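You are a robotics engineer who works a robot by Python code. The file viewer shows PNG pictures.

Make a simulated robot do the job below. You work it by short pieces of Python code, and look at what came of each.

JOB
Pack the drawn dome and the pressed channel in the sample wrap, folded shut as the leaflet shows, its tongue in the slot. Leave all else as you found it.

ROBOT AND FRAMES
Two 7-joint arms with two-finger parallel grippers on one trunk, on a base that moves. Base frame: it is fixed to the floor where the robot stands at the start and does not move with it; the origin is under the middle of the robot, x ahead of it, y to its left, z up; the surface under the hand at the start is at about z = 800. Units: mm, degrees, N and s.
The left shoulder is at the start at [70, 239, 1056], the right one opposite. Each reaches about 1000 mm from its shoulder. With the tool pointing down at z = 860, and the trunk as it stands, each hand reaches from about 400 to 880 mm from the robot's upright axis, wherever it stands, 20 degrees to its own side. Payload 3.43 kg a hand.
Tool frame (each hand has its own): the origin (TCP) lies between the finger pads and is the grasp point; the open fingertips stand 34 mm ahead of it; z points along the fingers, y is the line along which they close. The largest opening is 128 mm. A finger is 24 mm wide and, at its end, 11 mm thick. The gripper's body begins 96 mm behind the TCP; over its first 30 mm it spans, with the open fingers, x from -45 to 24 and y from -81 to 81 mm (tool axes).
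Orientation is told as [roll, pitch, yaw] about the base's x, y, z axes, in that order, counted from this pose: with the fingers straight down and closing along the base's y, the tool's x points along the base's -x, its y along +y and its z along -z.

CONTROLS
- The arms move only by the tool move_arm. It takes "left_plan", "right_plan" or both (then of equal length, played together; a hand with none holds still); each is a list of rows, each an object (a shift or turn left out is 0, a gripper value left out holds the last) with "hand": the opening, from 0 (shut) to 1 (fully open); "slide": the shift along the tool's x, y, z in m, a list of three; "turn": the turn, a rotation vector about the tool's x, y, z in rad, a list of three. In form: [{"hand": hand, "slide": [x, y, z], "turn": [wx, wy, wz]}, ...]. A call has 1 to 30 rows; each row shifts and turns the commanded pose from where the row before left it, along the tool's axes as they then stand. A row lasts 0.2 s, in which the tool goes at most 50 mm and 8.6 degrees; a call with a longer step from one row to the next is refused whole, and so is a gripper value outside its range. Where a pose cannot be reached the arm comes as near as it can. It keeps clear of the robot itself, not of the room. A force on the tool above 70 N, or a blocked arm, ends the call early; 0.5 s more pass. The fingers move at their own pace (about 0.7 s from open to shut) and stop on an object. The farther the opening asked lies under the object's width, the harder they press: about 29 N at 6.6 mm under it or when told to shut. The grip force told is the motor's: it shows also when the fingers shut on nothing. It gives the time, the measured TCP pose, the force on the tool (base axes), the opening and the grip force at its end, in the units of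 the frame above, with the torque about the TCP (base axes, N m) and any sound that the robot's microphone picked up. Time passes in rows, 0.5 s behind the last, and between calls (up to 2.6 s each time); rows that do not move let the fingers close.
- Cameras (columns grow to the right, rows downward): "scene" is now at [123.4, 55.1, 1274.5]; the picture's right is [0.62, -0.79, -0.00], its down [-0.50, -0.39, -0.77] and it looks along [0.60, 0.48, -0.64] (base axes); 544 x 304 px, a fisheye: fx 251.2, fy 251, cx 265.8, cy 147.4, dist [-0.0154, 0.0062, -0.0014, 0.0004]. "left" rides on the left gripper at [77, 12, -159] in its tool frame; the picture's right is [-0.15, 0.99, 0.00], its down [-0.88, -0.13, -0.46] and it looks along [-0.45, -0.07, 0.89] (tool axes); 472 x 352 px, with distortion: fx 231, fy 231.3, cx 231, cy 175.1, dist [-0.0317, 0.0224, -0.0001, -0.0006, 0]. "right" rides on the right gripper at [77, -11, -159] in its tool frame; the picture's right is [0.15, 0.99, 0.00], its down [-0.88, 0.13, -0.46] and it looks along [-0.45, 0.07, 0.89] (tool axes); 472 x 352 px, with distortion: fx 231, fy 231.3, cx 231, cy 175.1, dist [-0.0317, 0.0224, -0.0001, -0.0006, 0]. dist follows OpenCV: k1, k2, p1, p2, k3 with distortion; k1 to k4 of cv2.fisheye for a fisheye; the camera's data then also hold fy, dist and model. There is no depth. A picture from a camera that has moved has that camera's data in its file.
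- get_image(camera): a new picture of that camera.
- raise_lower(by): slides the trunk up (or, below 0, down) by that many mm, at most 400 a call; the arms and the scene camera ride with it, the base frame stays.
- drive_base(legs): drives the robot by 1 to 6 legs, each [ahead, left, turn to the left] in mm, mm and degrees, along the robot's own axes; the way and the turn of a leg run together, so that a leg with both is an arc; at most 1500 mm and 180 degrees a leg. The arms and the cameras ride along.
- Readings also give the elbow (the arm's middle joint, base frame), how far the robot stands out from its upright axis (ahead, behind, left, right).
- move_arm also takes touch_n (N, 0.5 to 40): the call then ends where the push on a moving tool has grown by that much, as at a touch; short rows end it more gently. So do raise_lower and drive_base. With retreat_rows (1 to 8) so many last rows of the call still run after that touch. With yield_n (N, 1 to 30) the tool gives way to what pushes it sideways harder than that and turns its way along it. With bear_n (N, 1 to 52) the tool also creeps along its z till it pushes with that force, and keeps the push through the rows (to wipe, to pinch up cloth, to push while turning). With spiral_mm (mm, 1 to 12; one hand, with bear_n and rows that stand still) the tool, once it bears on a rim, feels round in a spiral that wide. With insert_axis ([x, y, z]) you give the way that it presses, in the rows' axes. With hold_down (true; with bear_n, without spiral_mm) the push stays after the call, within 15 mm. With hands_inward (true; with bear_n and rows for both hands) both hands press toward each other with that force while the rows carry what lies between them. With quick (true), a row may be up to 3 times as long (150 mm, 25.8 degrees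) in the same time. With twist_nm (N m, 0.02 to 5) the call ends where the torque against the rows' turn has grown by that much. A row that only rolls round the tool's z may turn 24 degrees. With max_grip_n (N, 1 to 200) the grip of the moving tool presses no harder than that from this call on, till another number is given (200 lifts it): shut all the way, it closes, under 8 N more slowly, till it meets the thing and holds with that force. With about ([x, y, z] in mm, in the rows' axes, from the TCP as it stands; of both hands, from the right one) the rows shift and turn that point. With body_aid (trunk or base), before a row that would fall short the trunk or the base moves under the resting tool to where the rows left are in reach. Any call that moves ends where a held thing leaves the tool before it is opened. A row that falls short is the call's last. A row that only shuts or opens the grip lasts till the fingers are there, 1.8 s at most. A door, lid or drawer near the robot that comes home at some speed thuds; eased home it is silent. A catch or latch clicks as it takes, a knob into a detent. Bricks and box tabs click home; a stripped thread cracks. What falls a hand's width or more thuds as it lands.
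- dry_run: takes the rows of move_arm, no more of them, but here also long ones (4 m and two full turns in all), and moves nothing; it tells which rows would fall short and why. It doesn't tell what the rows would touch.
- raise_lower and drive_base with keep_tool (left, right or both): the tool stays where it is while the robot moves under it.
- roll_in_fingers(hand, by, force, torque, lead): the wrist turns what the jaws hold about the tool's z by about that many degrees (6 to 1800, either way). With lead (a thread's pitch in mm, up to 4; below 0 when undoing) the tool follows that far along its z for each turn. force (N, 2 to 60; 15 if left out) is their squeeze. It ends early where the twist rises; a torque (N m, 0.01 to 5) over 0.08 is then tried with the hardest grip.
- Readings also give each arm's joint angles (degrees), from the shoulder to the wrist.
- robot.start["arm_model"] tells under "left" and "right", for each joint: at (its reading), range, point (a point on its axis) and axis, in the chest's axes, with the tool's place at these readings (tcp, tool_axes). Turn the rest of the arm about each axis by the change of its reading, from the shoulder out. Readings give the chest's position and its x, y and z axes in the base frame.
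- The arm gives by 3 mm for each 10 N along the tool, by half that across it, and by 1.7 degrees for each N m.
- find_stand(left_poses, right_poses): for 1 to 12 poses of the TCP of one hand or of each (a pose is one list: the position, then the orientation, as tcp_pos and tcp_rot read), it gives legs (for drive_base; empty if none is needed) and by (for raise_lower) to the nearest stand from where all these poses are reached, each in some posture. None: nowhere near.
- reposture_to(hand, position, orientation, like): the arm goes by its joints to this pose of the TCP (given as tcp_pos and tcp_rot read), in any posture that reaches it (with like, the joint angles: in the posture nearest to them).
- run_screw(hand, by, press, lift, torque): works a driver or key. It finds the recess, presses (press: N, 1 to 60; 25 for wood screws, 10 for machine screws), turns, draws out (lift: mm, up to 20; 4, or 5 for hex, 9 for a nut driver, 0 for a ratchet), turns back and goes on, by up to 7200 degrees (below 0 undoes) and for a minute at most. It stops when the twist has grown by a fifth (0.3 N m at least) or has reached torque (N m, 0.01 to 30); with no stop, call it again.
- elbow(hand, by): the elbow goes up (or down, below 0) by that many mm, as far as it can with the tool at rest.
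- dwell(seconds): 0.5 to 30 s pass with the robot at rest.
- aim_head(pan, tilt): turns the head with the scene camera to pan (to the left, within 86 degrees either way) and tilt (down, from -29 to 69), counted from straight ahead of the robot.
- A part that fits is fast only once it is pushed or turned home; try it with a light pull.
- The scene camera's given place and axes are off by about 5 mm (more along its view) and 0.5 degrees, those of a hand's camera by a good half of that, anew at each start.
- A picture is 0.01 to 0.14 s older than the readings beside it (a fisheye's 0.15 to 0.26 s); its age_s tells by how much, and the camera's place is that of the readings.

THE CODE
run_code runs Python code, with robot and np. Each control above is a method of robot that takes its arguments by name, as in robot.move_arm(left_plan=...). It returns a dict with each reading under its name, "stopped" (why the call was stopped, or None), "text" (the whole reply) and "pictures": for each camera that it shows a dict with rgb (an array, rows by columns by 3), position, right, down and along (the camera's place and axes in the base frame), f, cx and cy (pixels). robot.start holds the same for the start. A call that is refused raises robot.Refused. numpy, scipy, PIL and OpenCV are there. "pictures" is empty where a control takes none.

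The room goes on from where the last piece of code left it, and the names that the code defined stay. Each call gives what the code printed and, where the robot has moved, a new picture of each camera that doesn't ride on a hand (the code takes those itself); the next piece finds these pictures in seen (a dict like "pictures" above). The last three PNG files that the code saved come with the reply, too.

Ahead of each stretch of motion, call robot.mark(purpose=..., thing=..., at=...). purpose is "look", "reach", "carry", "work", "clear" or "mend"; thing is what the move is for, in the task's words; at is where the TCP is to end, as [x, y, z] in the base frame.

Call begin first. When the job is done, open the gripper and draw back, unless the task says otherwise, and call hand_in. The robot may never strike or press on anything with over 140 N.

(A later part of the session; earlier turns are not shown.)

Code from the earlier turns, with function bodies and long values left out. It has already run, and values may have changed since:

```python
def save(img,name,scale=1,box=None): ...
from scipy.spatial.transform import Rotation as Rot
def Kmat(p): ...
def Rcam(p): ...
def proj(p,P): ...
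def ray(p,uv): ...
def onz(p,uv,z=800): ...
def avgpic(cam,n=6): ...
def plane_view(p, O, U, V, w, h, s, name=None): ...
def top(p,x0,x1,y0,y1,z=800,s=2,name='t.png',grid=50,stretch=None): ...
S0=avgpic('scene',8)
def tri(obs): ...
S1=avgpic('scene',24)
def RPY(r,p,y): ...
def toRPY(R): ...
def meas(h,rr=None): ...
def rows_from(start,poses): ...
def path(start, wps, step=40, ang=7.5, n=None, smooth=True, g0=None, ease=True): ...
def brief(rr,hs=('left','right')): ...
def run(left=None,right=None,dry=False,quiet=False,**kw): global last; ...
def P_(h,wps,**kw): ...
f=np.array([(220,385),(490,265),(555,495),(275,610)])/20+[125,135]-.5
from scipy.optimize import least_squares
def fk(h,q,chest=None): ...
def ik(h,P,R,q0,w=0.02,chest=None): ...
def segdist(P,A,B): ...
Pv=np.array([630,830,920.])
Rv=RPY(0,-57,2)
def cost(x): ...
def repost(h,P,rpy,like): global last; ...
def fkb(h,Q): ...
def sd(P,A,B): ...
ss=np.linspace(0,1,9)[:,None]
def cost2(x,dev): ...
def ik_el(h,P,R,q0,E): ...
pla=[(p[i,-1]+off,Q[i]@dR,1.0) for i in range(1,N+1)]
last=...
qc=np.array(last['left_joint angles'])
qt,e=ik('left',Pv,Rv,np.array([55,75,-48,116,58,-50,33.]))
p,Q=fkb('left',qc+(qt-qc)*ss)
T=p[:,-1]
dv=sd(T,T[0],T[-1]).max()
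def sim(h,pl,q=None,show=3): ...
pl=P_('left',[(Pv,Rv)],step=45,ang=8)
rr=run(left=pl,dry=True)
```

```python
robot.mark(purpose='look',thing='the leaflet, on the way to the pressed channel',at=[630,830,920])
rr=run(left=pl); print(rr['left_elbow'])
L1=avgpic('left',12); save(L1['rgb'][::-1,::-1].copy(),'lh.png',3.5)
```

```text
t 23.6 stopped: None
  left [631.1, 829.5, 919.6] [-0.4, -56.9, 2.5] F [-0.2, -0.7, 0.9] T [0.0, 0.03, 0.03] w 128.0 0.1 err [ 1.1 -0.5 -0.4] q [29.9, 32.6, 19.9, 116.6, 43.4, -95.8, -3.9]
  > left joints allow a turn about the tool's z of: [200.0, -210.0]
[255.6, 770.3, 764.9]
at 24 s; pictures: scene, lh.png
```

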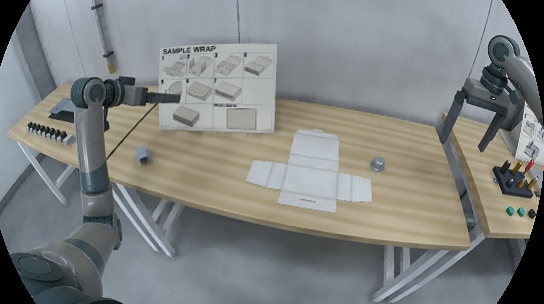

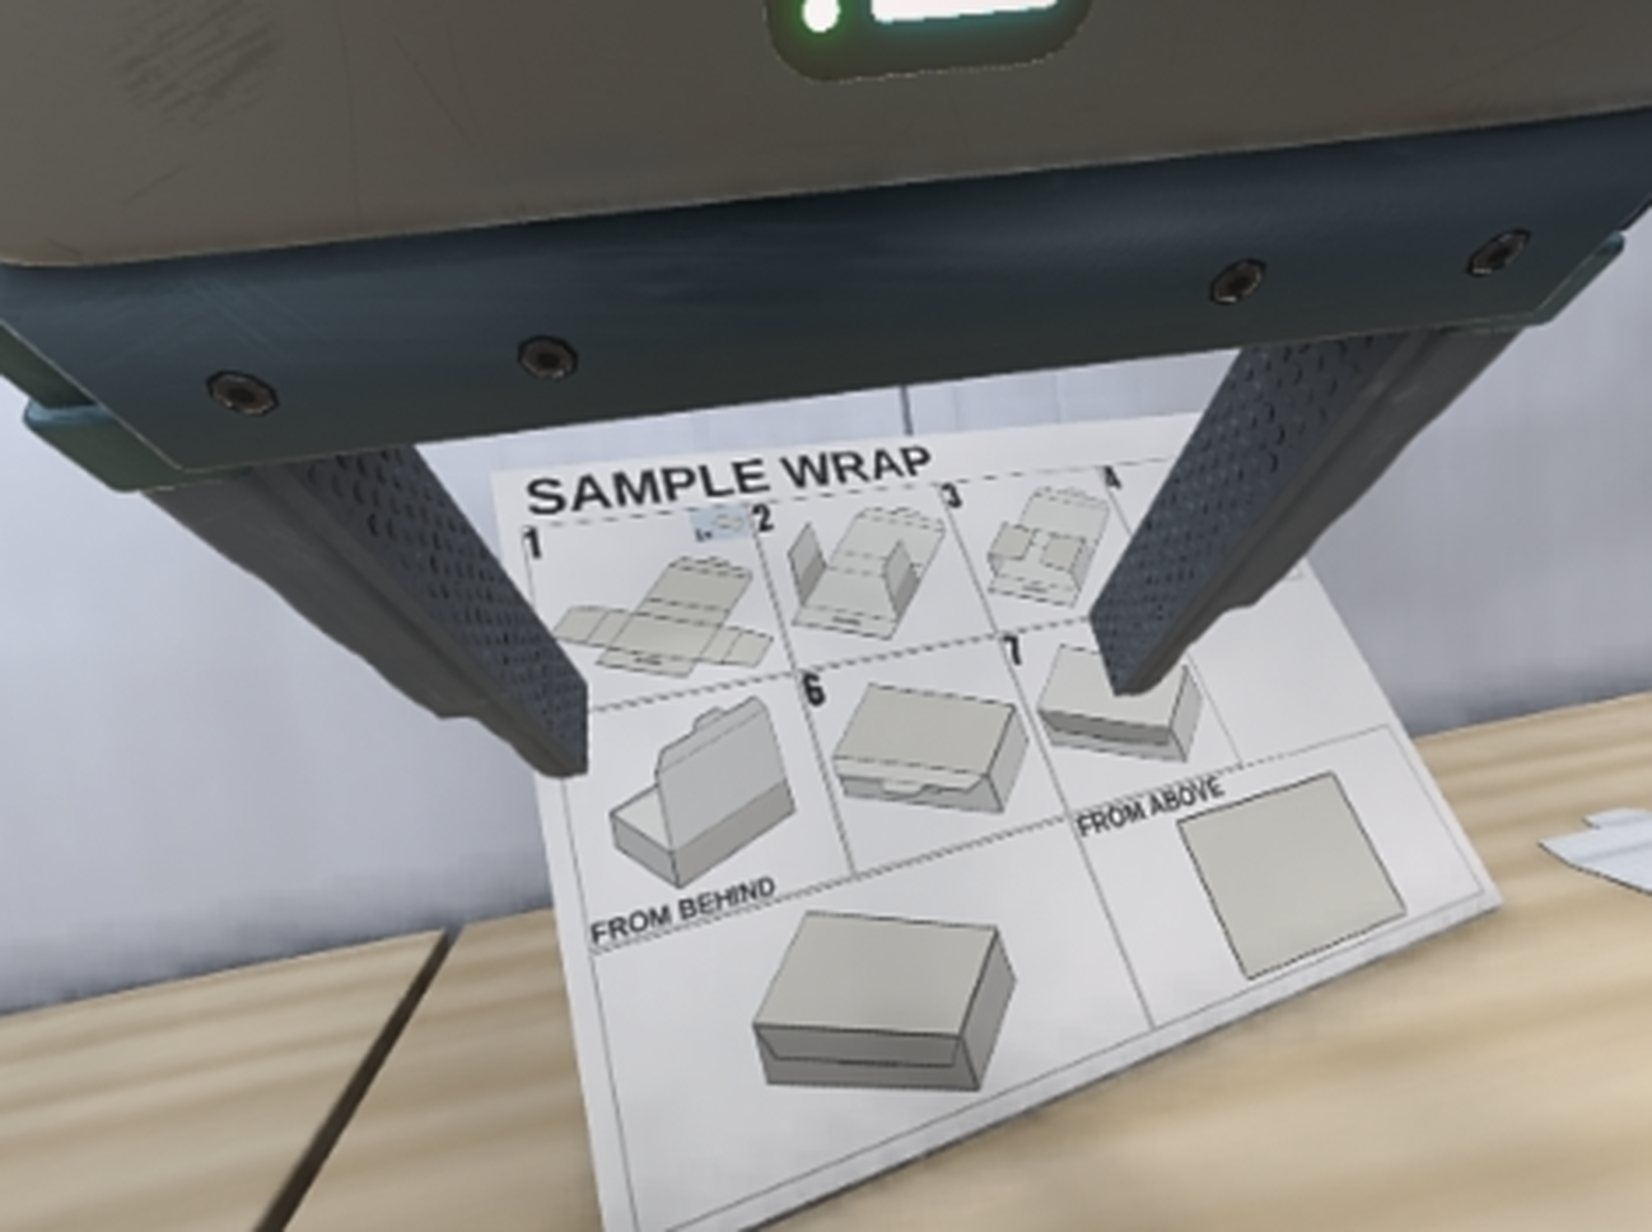

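```python
robot.mark(purpose='reach',thing='the pressed channel and the drawn dome',at=[533,882,820])
r=robot.elbow(hand='left',by=270); last=r; brief(r,['left']); print(r['left_elbow'])
def tip(P,R): return np.asarray(P,float)-34*R[:,2]
Rd=RPY(0,-27,99)
pl=P_('left',[([545,875,870],RPY(0,-8,47),.65),([533,882,820],RPY(0,0,54),.6)],n=14)
pr=P_('right',[(tip([792,163,735],Rd)-65*Rd[:,2],Rd,.6)],n=14)
sim('left',pl,show=5);sim('right',pr,show=5)
rr=run(left=pl,right=pr,dry=True)
if 'every row' in rr['text'] and r['left_joint angles'][2]<0:
    rr=run(left=pl,right=pr)
    L2=avgpic('left',6);R2=avgpic('right',6)
    save(L2['rgb'],'lh.png',3);save(R2['rgb'],'rh.png',3)
```

```text
t 27.0 stopped: None
  left [629.5, 831.6, 922.1] [-0.2, -56.9, 2.0] F [0.3, 0.4, -0.4] T [0.02, 0.0, 0.0] w 128.0 0.0 err [-0.5  1.6  2.1] q [63.6, 82.7, -61.7, 116.5, 56.1, -43.7, 39.0]
[108.0, 930.6, 1032.0]
0 [ 64.  82. -62. 116.  57. -47.  40.] [ 114.  930. 1031.] 0.1
5 [ 70.  77. -61. 112.  68. -76.  51.] [ 151.  926. 1029.] 0.1
10 [ 74.  71. -62. 100.  78. -98.  61.] [ 194.  918. 1026.] 0.1
13 [ 71.  70. -64.  92.  84. -98.  65.] [ 199.  915. 1012.] 0.0
0 [  94.   51.  -76.   89.   92. -106.   35.] [ 505. -237. 1084.] 0.0
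5 [ 86.  50. -73.  89.  93. -93.   2.] [ 510. -232. 1047.] 0.1
10 [ 79.  46. -70.  82.  97. -85. -37.] [ 526. -204. 1007.] 0.1
13 [ 76.  41. -69.  75. 100. -85. -58.] [ 539. -177.  988.] 0.1
every row is in reach
t 31.2 stopped: None
  left [533.1, 883.5, 820.2] [0.3, 0.1, 54.0] F [-0.4, -0.1, -0.9] T [0.0, -0.02, -0.03] w 76.0 0.0 err [0.1 1.5 0.2] q [70.6, 70.4, -63.3, 92.9, 83.8, -98.6, 65.5]
  right [798.9, 120.0, 825.1] [0.1, -27.1, 98.7] F [0.6, -0.5, -0.9] T [0.0, 0.0, -0.01] w 78.2 0.0 err [-0.13  1.39  1.89] q [77.1, 42.3, -69.5, 76.9, 100.7, -84.3, -57.2]
  > left joints allow a turn about the tool's z of: [230.0, -100.0]
  > right joints allow a turn about the tool's z of: [230.0, -110.0]
at 31 s; pictures: scene, lh.png, rh.png
```

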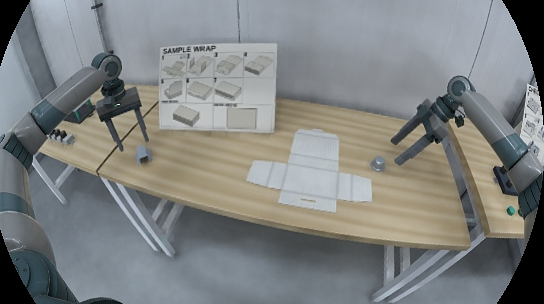

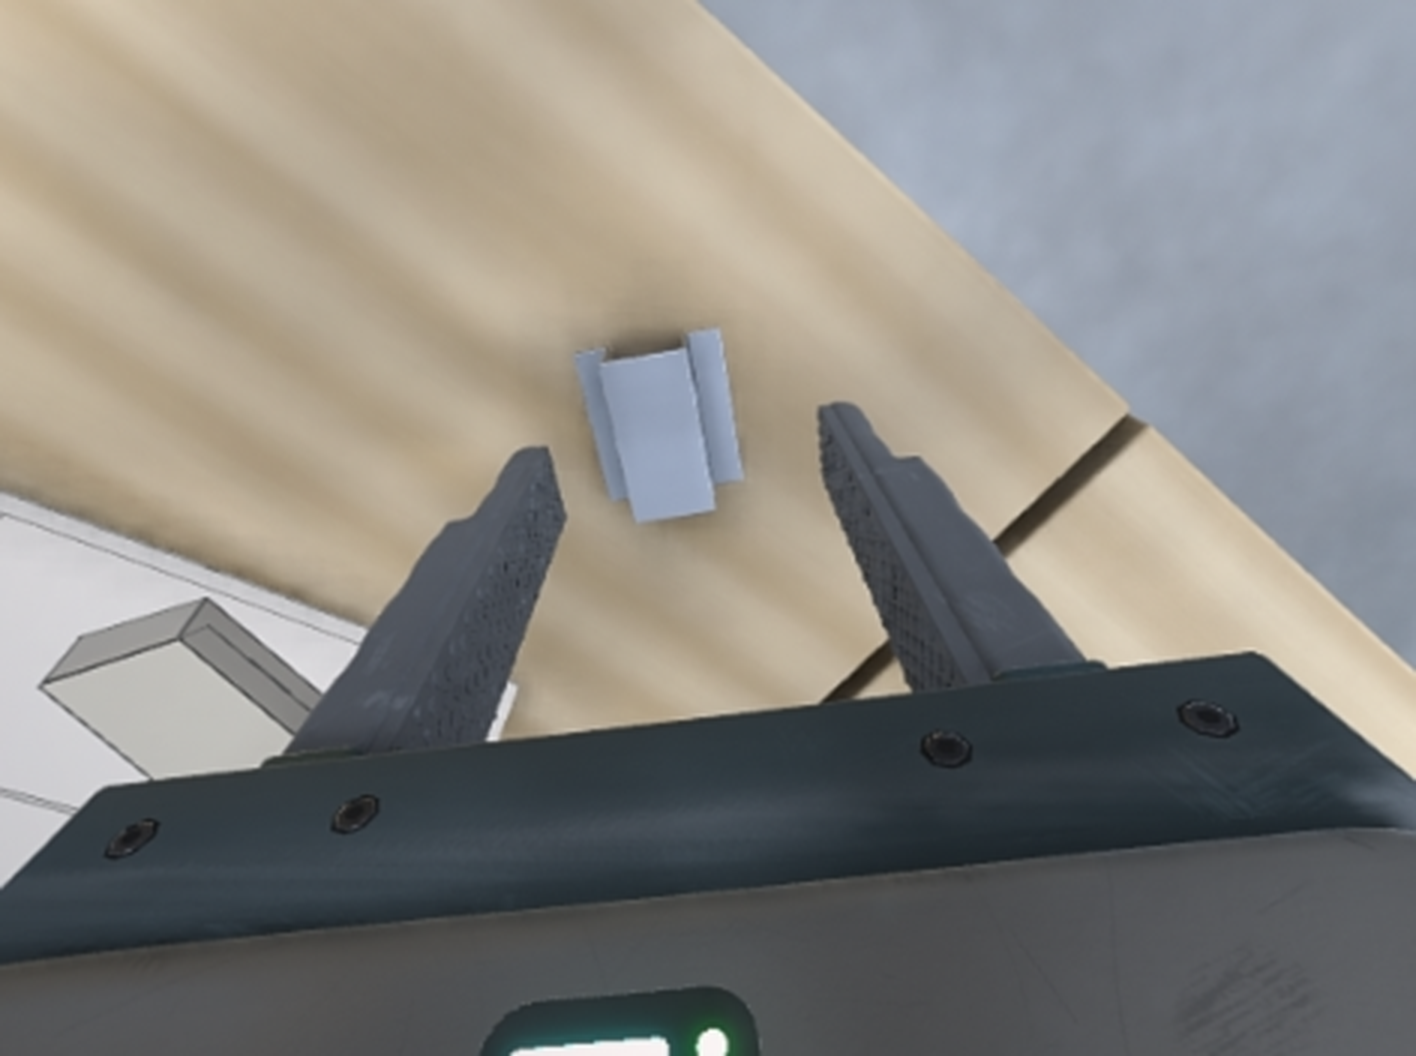

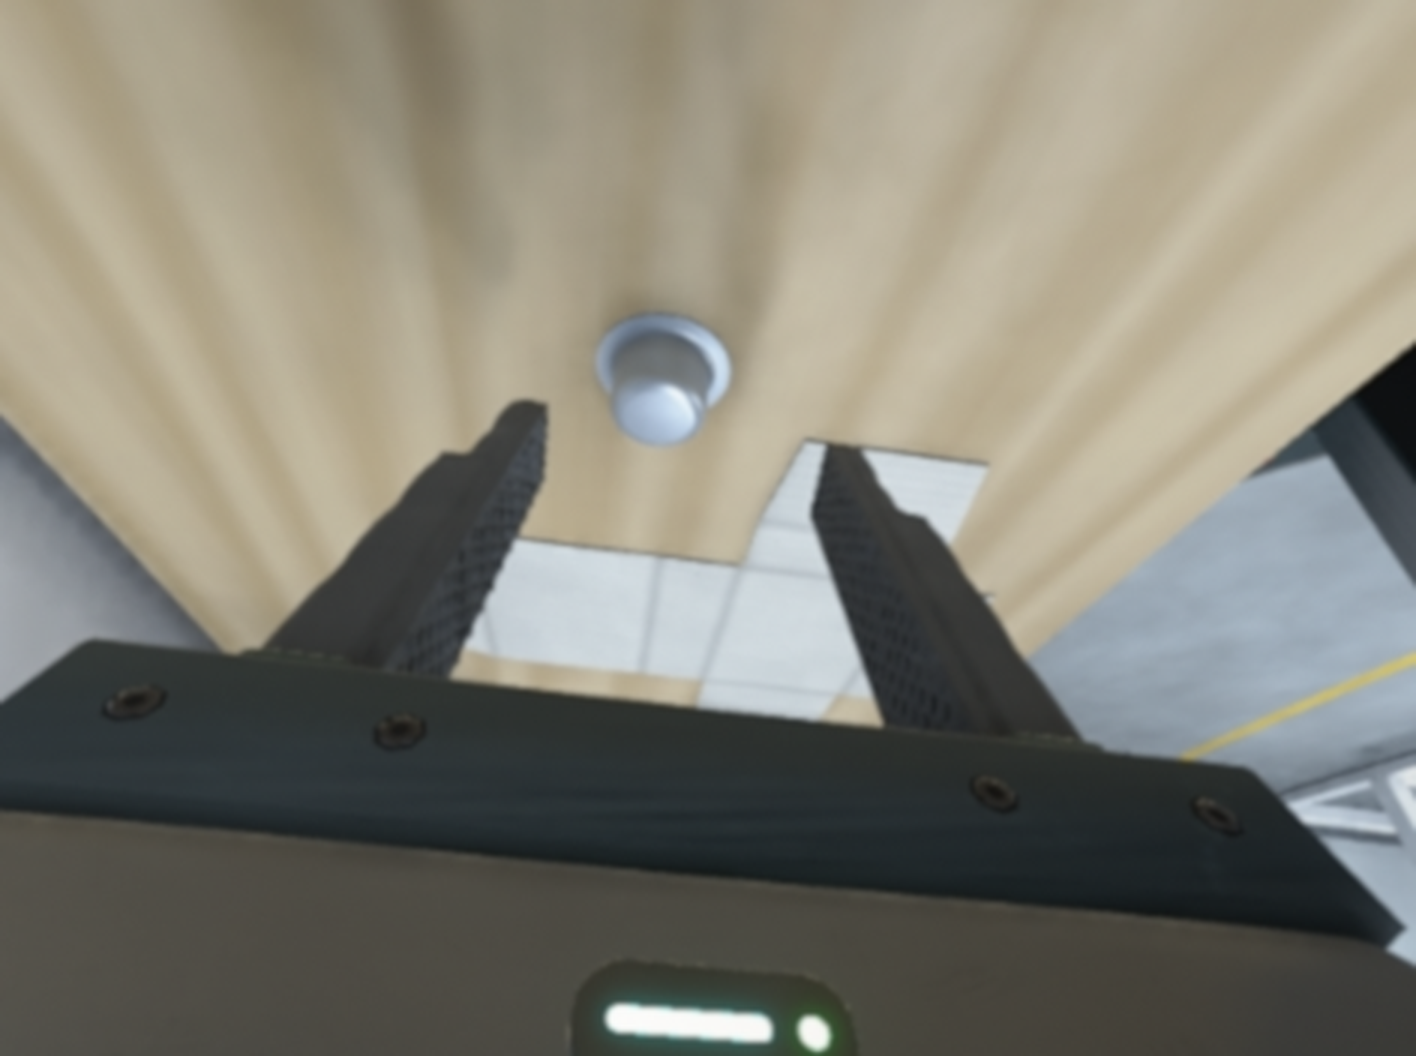

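```python
def px(a,s=3,o=(0,0)): return (np.array(a,float)+.5)/s-.5+np.array(o)
fl=px([(575,353),(719,329),(744,480),(611,500)]); tp=px([(601,364),(686,348),(715,511),(637,522)])
print(onz(L2,fl,722),onz(L2,fl,722).mean(0))
for z in(745,750): print(onz(L2,tp,z),onz(L2,tp,z).mean(0))
print('flange tri',[tri([(L2,a),(S1,b)]) for a,b in zip(fl,f[[2,3,0,1]])])
print('dome',onz(R2,px([(597,358),(731,368),(665,314)]),722))
for z in(745,750,755):print(onz(R2,px([(659,417)]),z))
print('wrap corners R',onz(R2,px([(806,440),(989,464),(740,565)]),722))
print('wrap corners S',onz(S1,px([(1313,592),(1325,820),(985,525)],10,(240,120)),722))
def toolpts(h,pts,rr=None):
    P,R=meas(h,rr); return P+np.asarray(pts,float)@R.T
for h,pic in(('left',L2),('right',R2)):
    w=last[h+'_grip_width']/2
    print(h,(proj(pic,toolpts(h,[[12,-w,34],[-12,-w,34],[12,w,34],[-12,w,34]]))+.5)*3-.5)
    P,R=meas(h)
    plane_view(pic,P+R@[12,-75,45],R[:,1],-R[:,2],150,130,6,name=h+'_f.png')
```

```text
[[550.56 839.28 722.  ]
 [506.31 870.44 722.  ]
 [540.42 921.11 722.  ]
 [585.42 889.39 722.  ]] [545.68 880.05 722.  ]
[[540.58 846.88 745.  ]
 [516.08 863.34 745.  ]
 [551.24 914.41 745.  ]
 [575.59 896.98 745.  ]] [545.87 880.4  745.  ]
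[[539.25 846.45 750.  ]
 [515.27 862.57 750.  ]
 [549.68 912.55 750.  ]
 [573.52 895.49 750.  ]] [544.43 879.27 750.  ]
flange tri [(array([543.61, 841.58, 721.6 ]), [7.2, 7.2]), (array([501.49, 873.75, 717.68]), [5.9, 5.9]), (array([536.99, 925.04, 716.87]), [5.1, 5.1]), (array([578.32, 890.05, 724.57]), [5.8, 5.8])]
dome [[832.39 169.54 722.  ]
 [781.49 156.85 722.  ]
 [812.23 140.81 722.  ]]
[[805.1  169.44 745.  ]]
[[805.86 164.42 750.  ]]
[[806.61 159.39 755.  ]]
wrap corners R [[738.02 184.07 722.  ]
 [656.86 170.15 722.  ]
 [731.69 288.26 722.  ]]
wrap corners S [[727.41 180.99 722.  ]
 [644.07 167.09 722.  ]
 [716.36 283.99 722.  ]]
left [[560.37 446.63]
 [578.19 518.06]
 [815.86 410.75]
 [821.15 485.7 ]]
right [[570.33 409.36]
 [565.02 485.06]
 [835.25 447.07]
 [816.91 519.04]]
at 31 s; pictures: left_f.png, right_f.png
```

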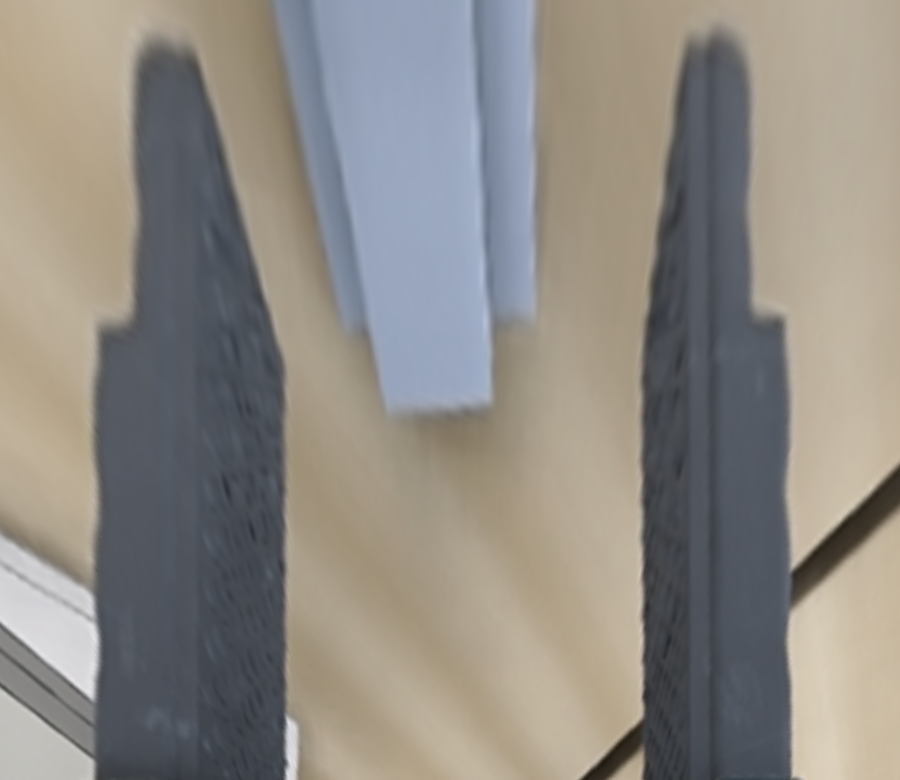

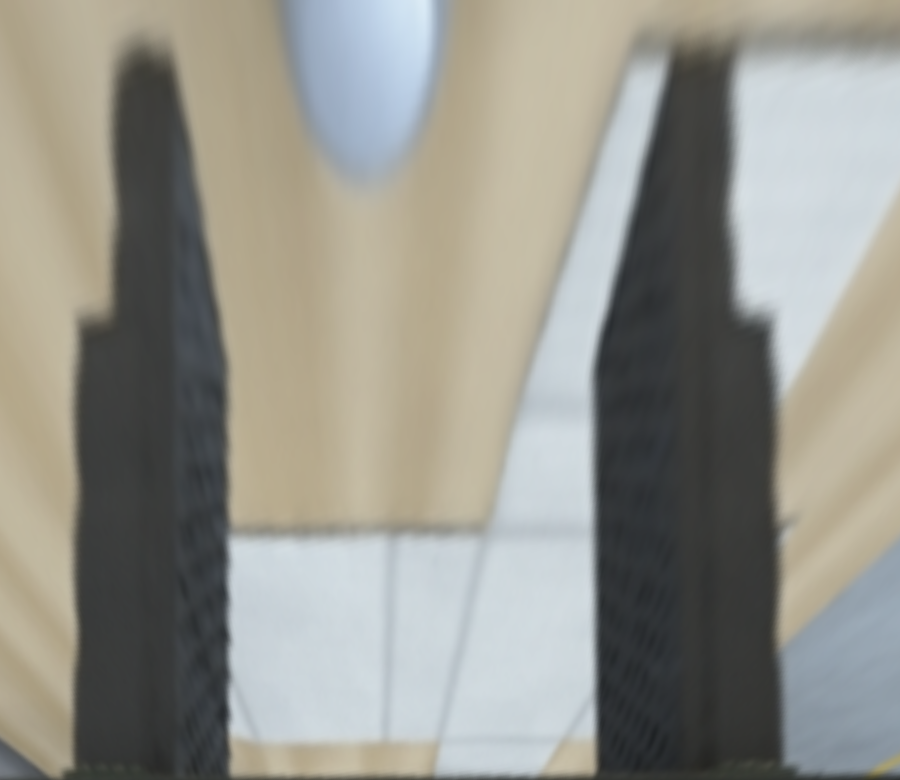

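```python
Rc=RPY(0,0,55.5)
Pc=tip([544.7,880.7,731],Rc); Pd=tip([800.5,165.7,740],Rd)+5*Rd[:,2]
robot.mark(purpose='reach',thing='the pressed channel and the drawn dome',at=list(map(float,Pc)))
pl=P_('left',[(Pc+[0,0,25],Rc,.45),(Pc,Rc,.4)],n=5)+[(Pc,Rc,0.0)]
pr=P_('right',[(Pd-25*Rd[:,2],Rd,.5),(Pd,Rd,.45)],n=5)+[(Pd,Rd,0.0)]
rr=run(left=pl,right=pr)
L3=avgpic('left',4);R3=avgpic('right',4)
save(L3['rgb'],'lh.png',2);save(R3['rgb'],'rh.png',2)
```

```text
t 33.5 stopped: None
  left [544.3, 882.8, 763.8] [0.0, -0.1, 55.4] F [-0.8, 1.3, -0.4] T [0.0, -0.02, 0.02] w 29.4 28.9 err [-0.4  2.1 -1.2] q [65.6, 68.6, -64.6, 90.5, 81.2, -92.4, 66.3]
  right [801.3, 154.1, 766.6] [0.2, -27.1, 98.9] F [0.4, 0.0, -0.4] T [0.03, -0.02, 0.01] w 33.3 29.1 err [-1.26  1.4   0.76] q [73.3, 38.6, -71.5, 74.8, 97.9, -79.0, -57.7]
  > left joints allow a turn about the tool's z of: [230.0, -100.0]
  > right joints allow a turn about the tool's z of: [230.0, -110.0]
at 34 s; pictures: scene, lh.png, rh.png
```

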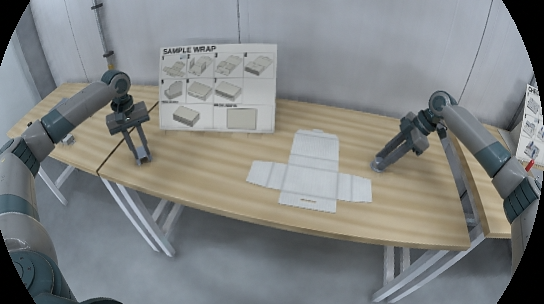

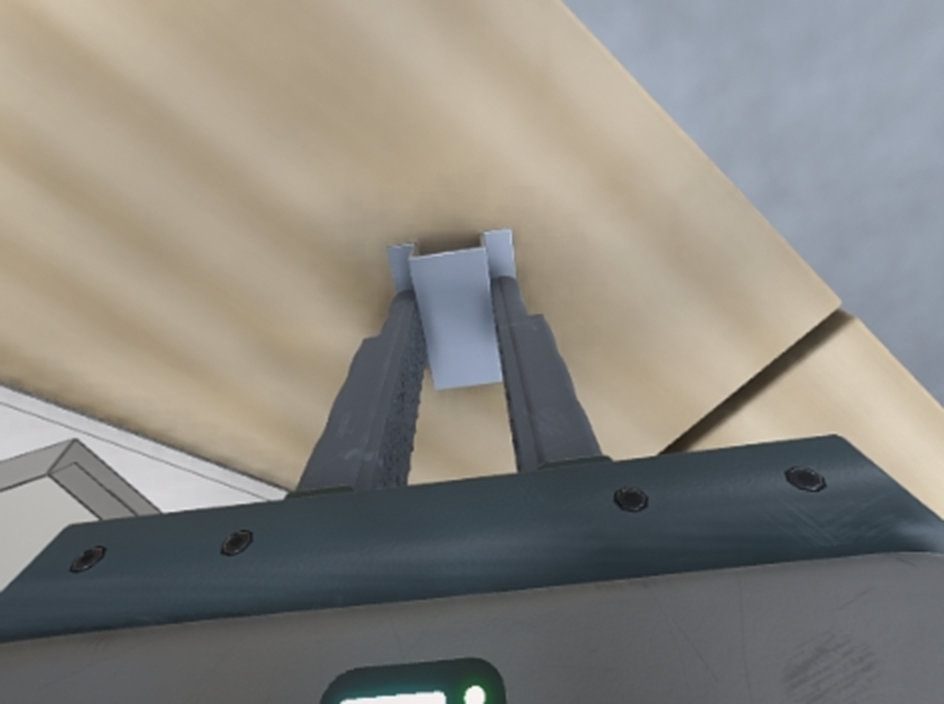

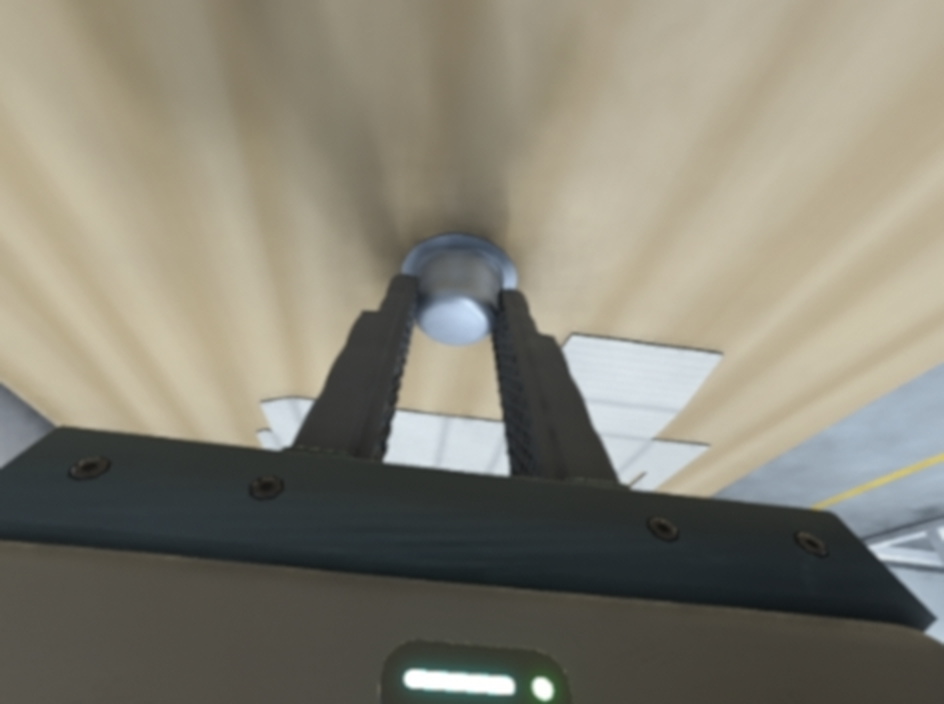

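```python
WO=np.array([662,350,721.]); WH=9.0
def WR(): return Rot.from_euler('z',WH,degrees=True).as_matrix()
def W(u,v,z): return WO+WR()@np.array([u,v,z],float)
def toW(P): return (np.asarray(P,float)-WO)@WR()
def WRPY(r,p,y): return RPY(r,p,y+WH)
Rl=WRPY(0,0,-90); Rr=WRPY(0,-27,90)
doff=Pd-np.array([800.5,165.7,721])
robot.mark(purpose='carry',thing='the pressed channel and the drawn dome',at=list(map(float,W(0,25,46))))
pl=P_('left',[(Pc+[0,-10,45],RPY(0,0,50)),(W(0,40,95),Rl)],n=19)
pr=P_('right',[(Pd+[0,0,40],Rd),(W(0,-55,40)+doff,Rr)],n=19)
sim('left',pl,show=6);sim('right',pr,show=10)
rr=run(left=pl,right=pr,dry=True)
if 'every row' in rr['text']:
    rr=run(left=pl,right=pr)
    L4=avgpic('left',8);R4=avgpic('right',8);S4=avgpic('scene',8); st4=last
    save(L4['rgb'],'lh.png',3);save(R4['rgb'],'rh.png',3);save(S4['rgb'],'s.png',3)
```

```text
0 [ 67.  68. -64.  91.  82. -95.  64.] [209. 911. 997.] 0.0
6 [  72.   57.  -66.  103.   83. -101.   43.] [289. 879. 989.] 0.0
12 [  76.   38.  -71.  104.   82. -103.   16.] [400. 794. 980.] 0.1
18 [  80.   19.  -75.   95.   81. -102.  -17.] [483. 673. 988.] 0.1
0 [ 74.  38. -71.  74.  98. -80. -58.] [ 549. -155.  966.] 0.0
10 [ 75.  38. -72.  90.  96. -78. -42.] [ 551. -155.  974.] 0.0
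18 [ 75.  35. -74. 101.  91. -75. -27.] [ 560. -132.  968.] 0.0
every row is in reach
t 38.5 stopped: None
  left [655.6, 390.9, 816.2] [-0.1, 0.0, -81.2] F [-0.8, 0.0, -0.3] T [-0.01, 0.02, -0.01] w 29.4 28.7 err [-0.14  1.39  0.2 ] q [81.4, 19.8, -78.0, 95.4, 82.6, -99.6, -16.0]
  right [671.3, 283.9, 806.0] [0.2, -27.2, 98.9] F [0.8, -0.4, 0.3] T [0.01, -0.02, 0.01] w 33.3 28.2 err [-1.36  1.23  0.16] q [75.7, 35.1, -75.0, 102.0, 91.4, -74.2, -26.2]
  > left joints allow a turn about the tool's z of: [150.0, -190.0]
  > right joints allow a turn about the tool's z of: [200.0, -140.0]
at 39 s; pictures: scene, lh.png, rh.png, s.png
```

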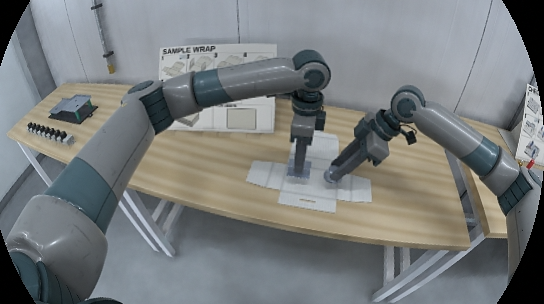

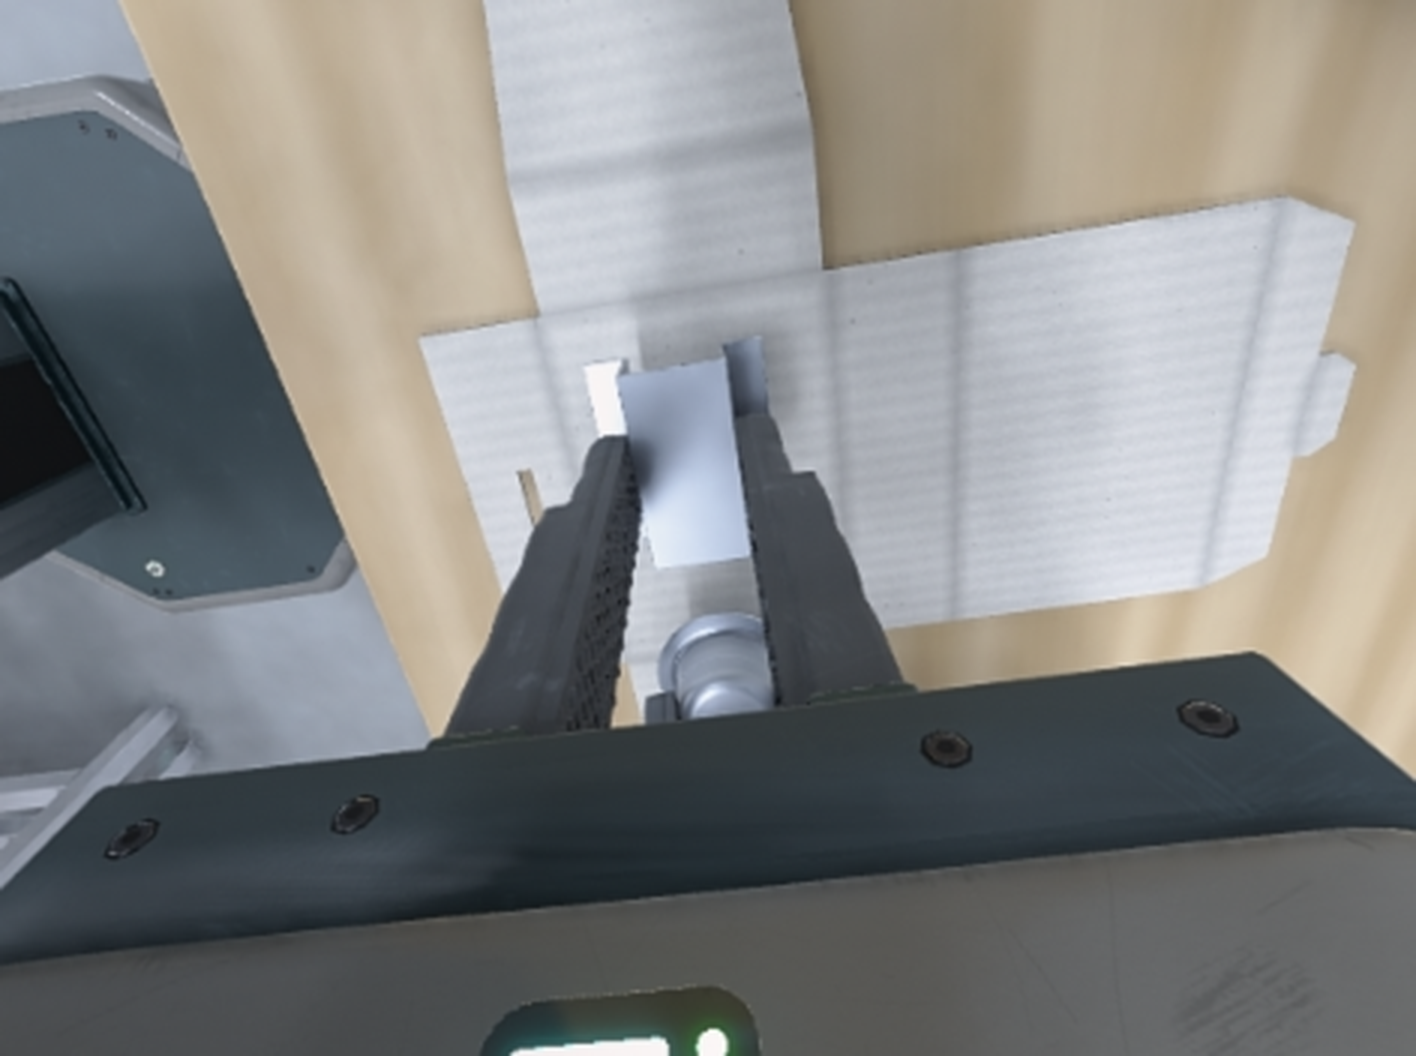

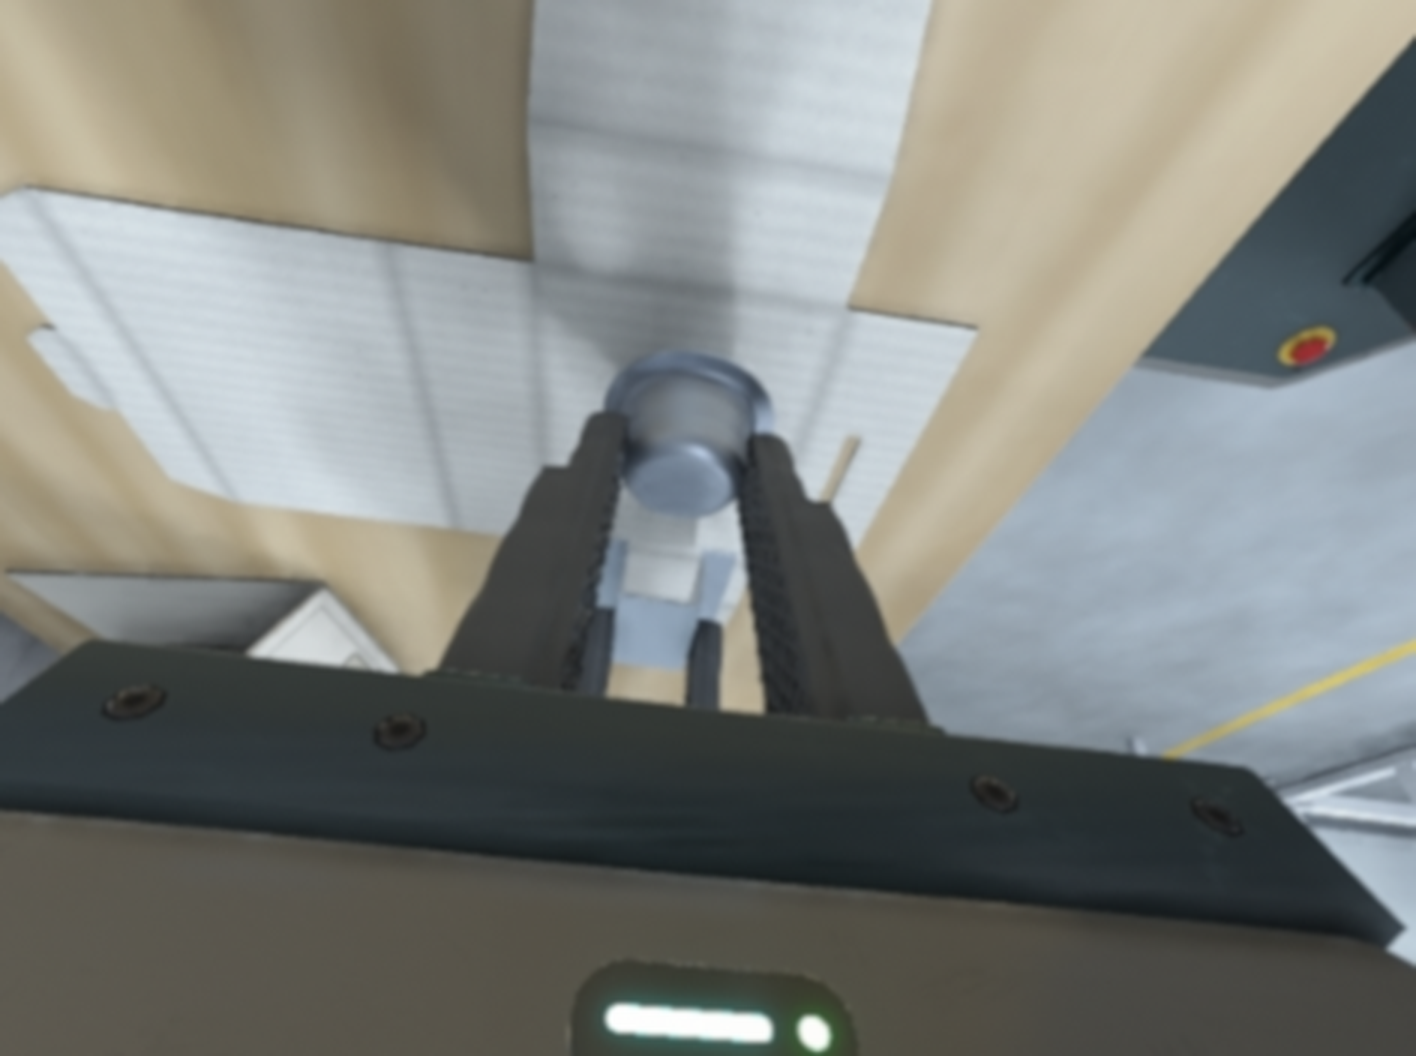

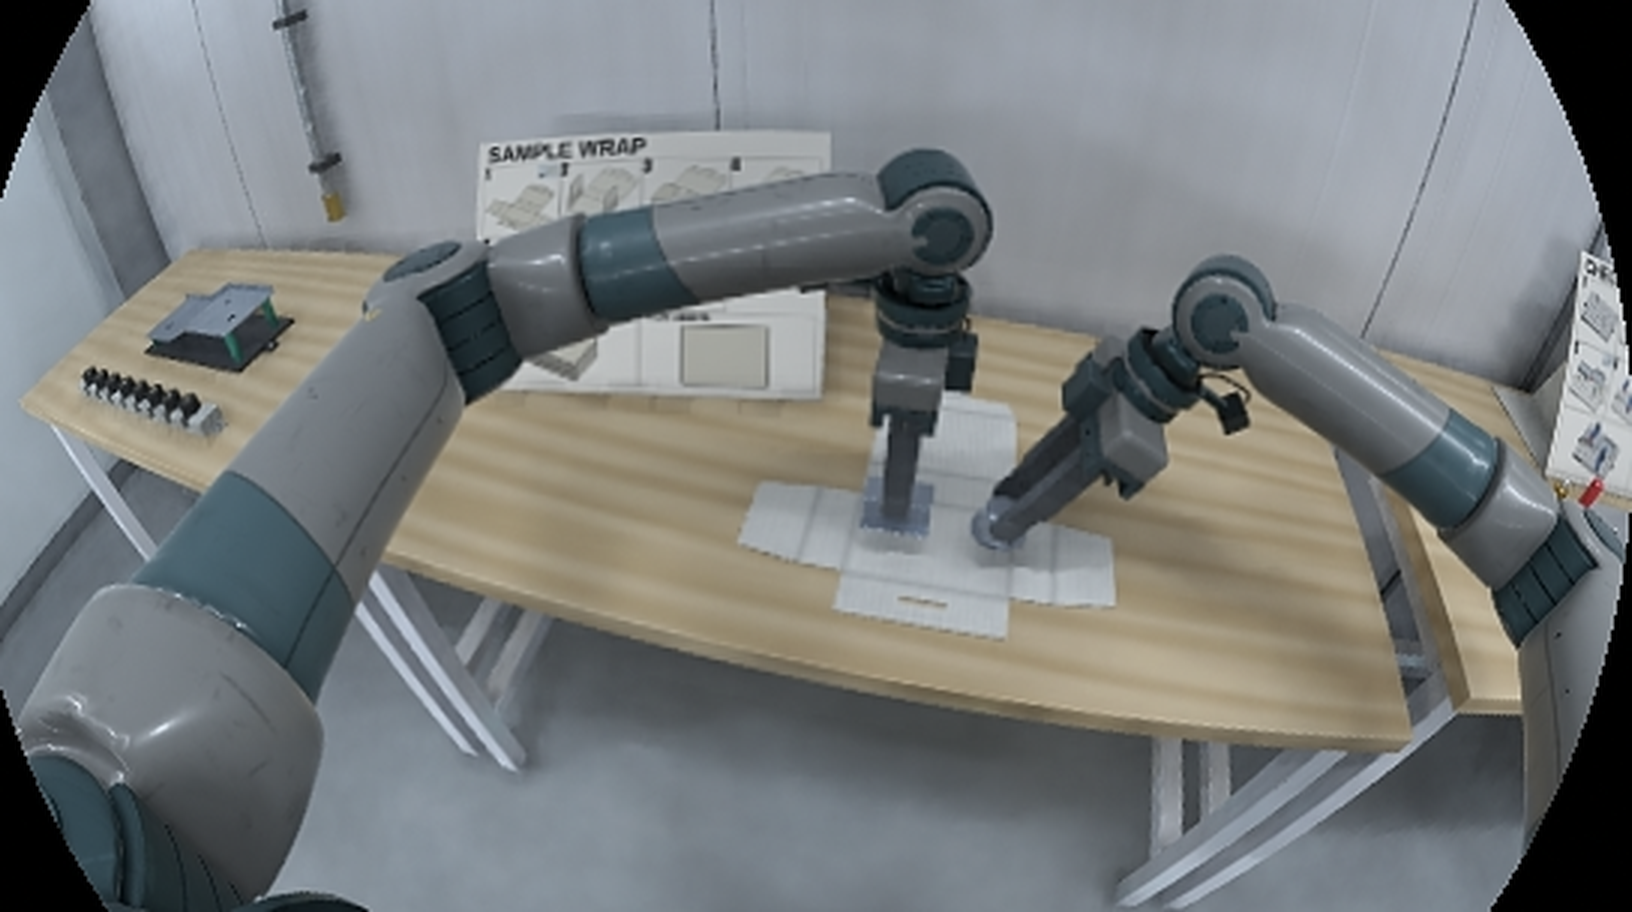

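```python
names=['a','b','hf','hs','lf','af','u2','u3','u4','u5','bl','bt','bt2','us','bs']
d0=dict(a=49,b=76,hf=42,hs=42,lf=60,af=41,u2=92,u3=193,u4=218,u5=229,bl=67,bt=20,bt2=14,us=68,bs=21)
def mp(d,n,s):
    return {'fw':(-d['a']-d['hf'],s*d['b']),'bf':(-d['a'],s*d['b']),'bb':(d['a'],s*d['b']),'c2':(d['u2'],s*d['b']),'c3':(d['u3'],s*d['b']),'lip':(d['u4'],s*d['bl']),'tr':(d['u4'],s*d['bt']),'tt':(d['u5'],s*d['bt2']),'sl':(-d['us'],s*d['bs']),
     'sf':(-d['a'],s*(d['b']+d['hs'])),'sb':(d['a'],s*(d['b']+d['hs'])),'ff':(-d['af'],s*(d['b']+d['hs']+d['lf'])),'fb':(d['af'],s*(d['b']+d['hs']+d['lf']))}[n]
OBS=[('left',L4,3,(0,0),[('fw',1,419,338),('bf',1,539,317),('bb',1,823,270),('c3',1,1285,197),('lip',1,1355,222),('tr',1,1321,354),('tt',1,1356,365),('tt',-1,1335,437),('tr',-1,1293,457),('lip',-1,1267,556),('c3',-1,1203,586),('c2',1,960,250),('c2',-1,953,618),('sl',1,523,470),('sf',1,511,187),('sb',1,811,130)]),
('right',R4,3,(0,0),[('fw',-1,977,328),('bf',-1,849,308),('bb',-1,534,262),('c2',-1,390,242),('c2',1,453,527),('c3',-1,27,187),('c3',1,235,499),('tr',-1,55,328),('tt',-1,28,337),('lip',1,168,477),('sl',-1,853,436),('sb',-1,528,122),('sf',-1,891,180)]),
('right',R2,3,(0,0),[('fb',-1,806,440),('ff',-1,989,464),('bb',-1,740,565),('c2',-1,658,557)]),
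('right',R3,2,(0,0),[('fb',-1,573,334),('ff',-1,723,352),('fw',-1,711,444),('lip',-1,260,402)]),
('scene',S1,10,(240,120),[('fb',1,140,405),('ff',1,63,607),('fb',-1,1313,592),('ff',-1,1325,820),('fw',1,385,825),('fw',-1,960,925),('bb',-1,985,525),('bb',1,478,437),('bf',1,418,697),('bf',-1,973,795),('lip',1,597,92),('lip',-1,968,148)]),
('scene',S0,10,(235,110),[('fb',1,205,283),('ff',1,83,405),('fb',-1,1163,605),('ff',-1,1098,780),('fw',1,270,607),('fw',-1,718,782),('bb',-1,880,492)]),
('left',L1,3.5,(0,0),[('lip',1,1651-1537,1231-843),('tt',1,1651-1584,1231-818)])]
def corr(p,c):
    q=dict(p); Rm=Rcam(p); U,_,Vt=np.linalg.svd(Rm); Rm=U@Vt
    q['position']=p['position']+c[:3]@Rm
    Rn=Rot.from_rotvec(np.radians(c[3:6])).as_matrix()@Rm
    q['right'],q['down'],q['along']=Rn; return q
FT=[('left',L2,(np.array([533.1,883.5,820.2]),RPY(.3,.1,54)),38,[(548,447),(566,517),(819,407),(823,480)]),('right',R2,(np.array([798.9,120,825.1]),RPY(.1,-27.1,98.7)),39.1,[(547,404),(545,478),(828,445),(812,513)])]
def bund(x,zfix=None):
    C={'left':x[:6],'right':x[6:12],'scene':x[12:18]}; O=x[18:21];H=Rot.from_euler('z',x[21],degrees=True).as_matrix(); d=dict(zip(names,x[22:37])); res=[]
    for cam,p,s,o,L in OBS:
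        q=corr(p,C[cam]); P=np.array([O+H@np.r_[mp(d,n,sg),0] for n,sg,_,_ in L])
        res.append(((proj(q,P)-px([l[2:] for l in L],s,o))/0.6).ravel())
    for cam,p,(P,Rm),w,L in FT:
        w=w+x[37]; z=34+x[38]
        res.append(((proj(corr(p,C[cam]),P+np.array([[12,-w,z],[-12,-w,z],[12,w,z],[-12,w,z]])@Rm.T)-px(L))/0.7).ravel())
    res+=[x[:3]/3,x[3:6]/.35,x[6:9]/3,x[9:12]/.35,x[12:15]/6,x[15:18]/.6,[x[38]/1.5]]
    if zfix: res.append([(x[20]-zfix)/.4])
    return np.concatenate(res)
x0=np.r_[np.zeros(18),662,350,722,9,[d0[n] for n in names],2,0]
s=least_squares(bund,x0); x=s.x; print(np.sqrt(np.mean(s.fun**2)),np.abs(s.fun).max()); print(x[:18].reshape(3,6),x[18:22],dict(zip(names,x[22:37].round(1))),x[37:])
print(np.sqrt(np.diag(np.linalg.inv(s.jac.T@s.jac)))[18:22])
CC={'left':x[:6],'right':x[6:12],'scene':x[12:18]}; D=dict(zip(names,x[22:37])); WO=x[18:21].copy(); WH=x[21]; xb=x
def pic(cam,n=6): return corr(avgpic(cam,n),CC[cam])
plane_view(corr(L4,CC['left']),W(-110,100,0),WR()[:,0],-WR()[:,1],360,200,4.5,'t.png');
```

```text
0.7599305793441515 2.3537356746580924
[[ 1.72  0.6   4.81 -0.04  0.   -0.19]
 [ 1.8   2.47  3.8  -0.3  -0.67 -0.19]
 [ 0.03  0.07  9.07 -0.35 -0.16 -0.07]] [662.68 353.4  721.67   9.24] {'a': np.float64(49.7), 'b': np.float64(76.0), 'hf': np.float64(44.8), 'hs': np.float64(42.3), 'lf': np.float64(60.2), 'af': np.float64(41.2), 'u2': np.float64(95.5), 'u3': np.float64(200.1), 'u4': np.float64(224.7), 'u5': np.float64(238.3), 'bl': np.float64(64.0), 'bt': np.float64(20.3), 'bt2': np.float64(13.8), 'us': np.float64(70.6), 'bs': np.float64(20.7)} [ 1.44 -0.26]
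[0.31 0.43 0.97 0.1 ]
at 39 s; pictures: t.png
```

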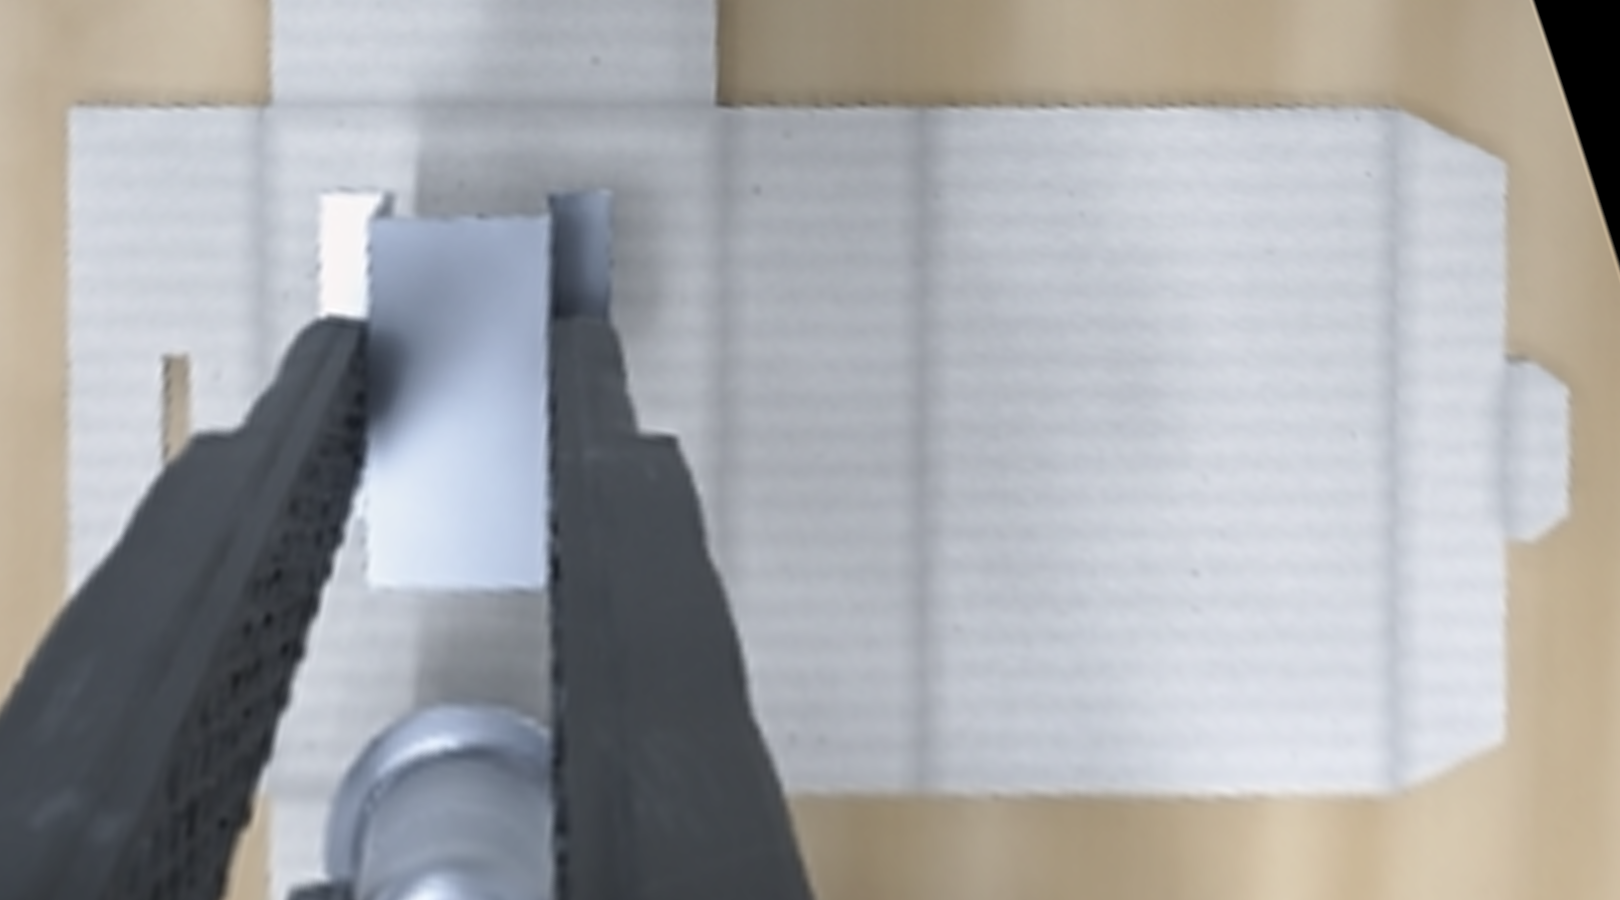

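```python
L3c=corr(L3,CC['left']);R3c=corr(R3,CC['right'])
Pg,Rg=np.array([544.3,882.8,763.8]),RPY(0,-.1,55.4)
print((onz(L3c,px([(388,246),(512,229)],2),721.5)-Pg)@Rg)
for z in(743,746,749):print(z,((onz(L3c,px([(410,257),(486,247),(502,381),(436,390)],2),z)-Pg)@Rg)[:,:2].ravel())
Pg=np.array([801.3,154.1,766.6])
print((onz(R3c,px([(401,270),(517,280),(460,234)],2),721.5)-Pg)@WR())
for z in(745,748,751):print(z,(onz(R3c,px([(453,320)],2),z)-Pg)@WR())
print(doff@WR())
```

```text
[[ 31.75 -26.28  42.24]
 [ 31.08  27.39  42.25]]
743 [ 31.13 -14.56  30.64  15.15 -29.83  14.71 -30.08 -15.05]
746 [ 31.9  -14.11  31.42  15.1  -28.02  14.67 -28.26 -14.59]
749 [ 32.68 -13.65  32.21  15.05 -26.21  14.63 -26.45 -14.12]
[[ 25.13  12.84 -45.1 ]
 [-27.48   9.2  -45.1 ]
 [  1.42 -12.17 -45.1 ]]
745 [[ -0.46  14.98 -21.6 ]]
748 [[ -0.25  11.42 -18.6 ]]
751 [[ -0.04   7.86 -15.6 ]]
[ -0.06 -13.17  44.84]
at 39 s; pictures: none, as the robot has not moved
```

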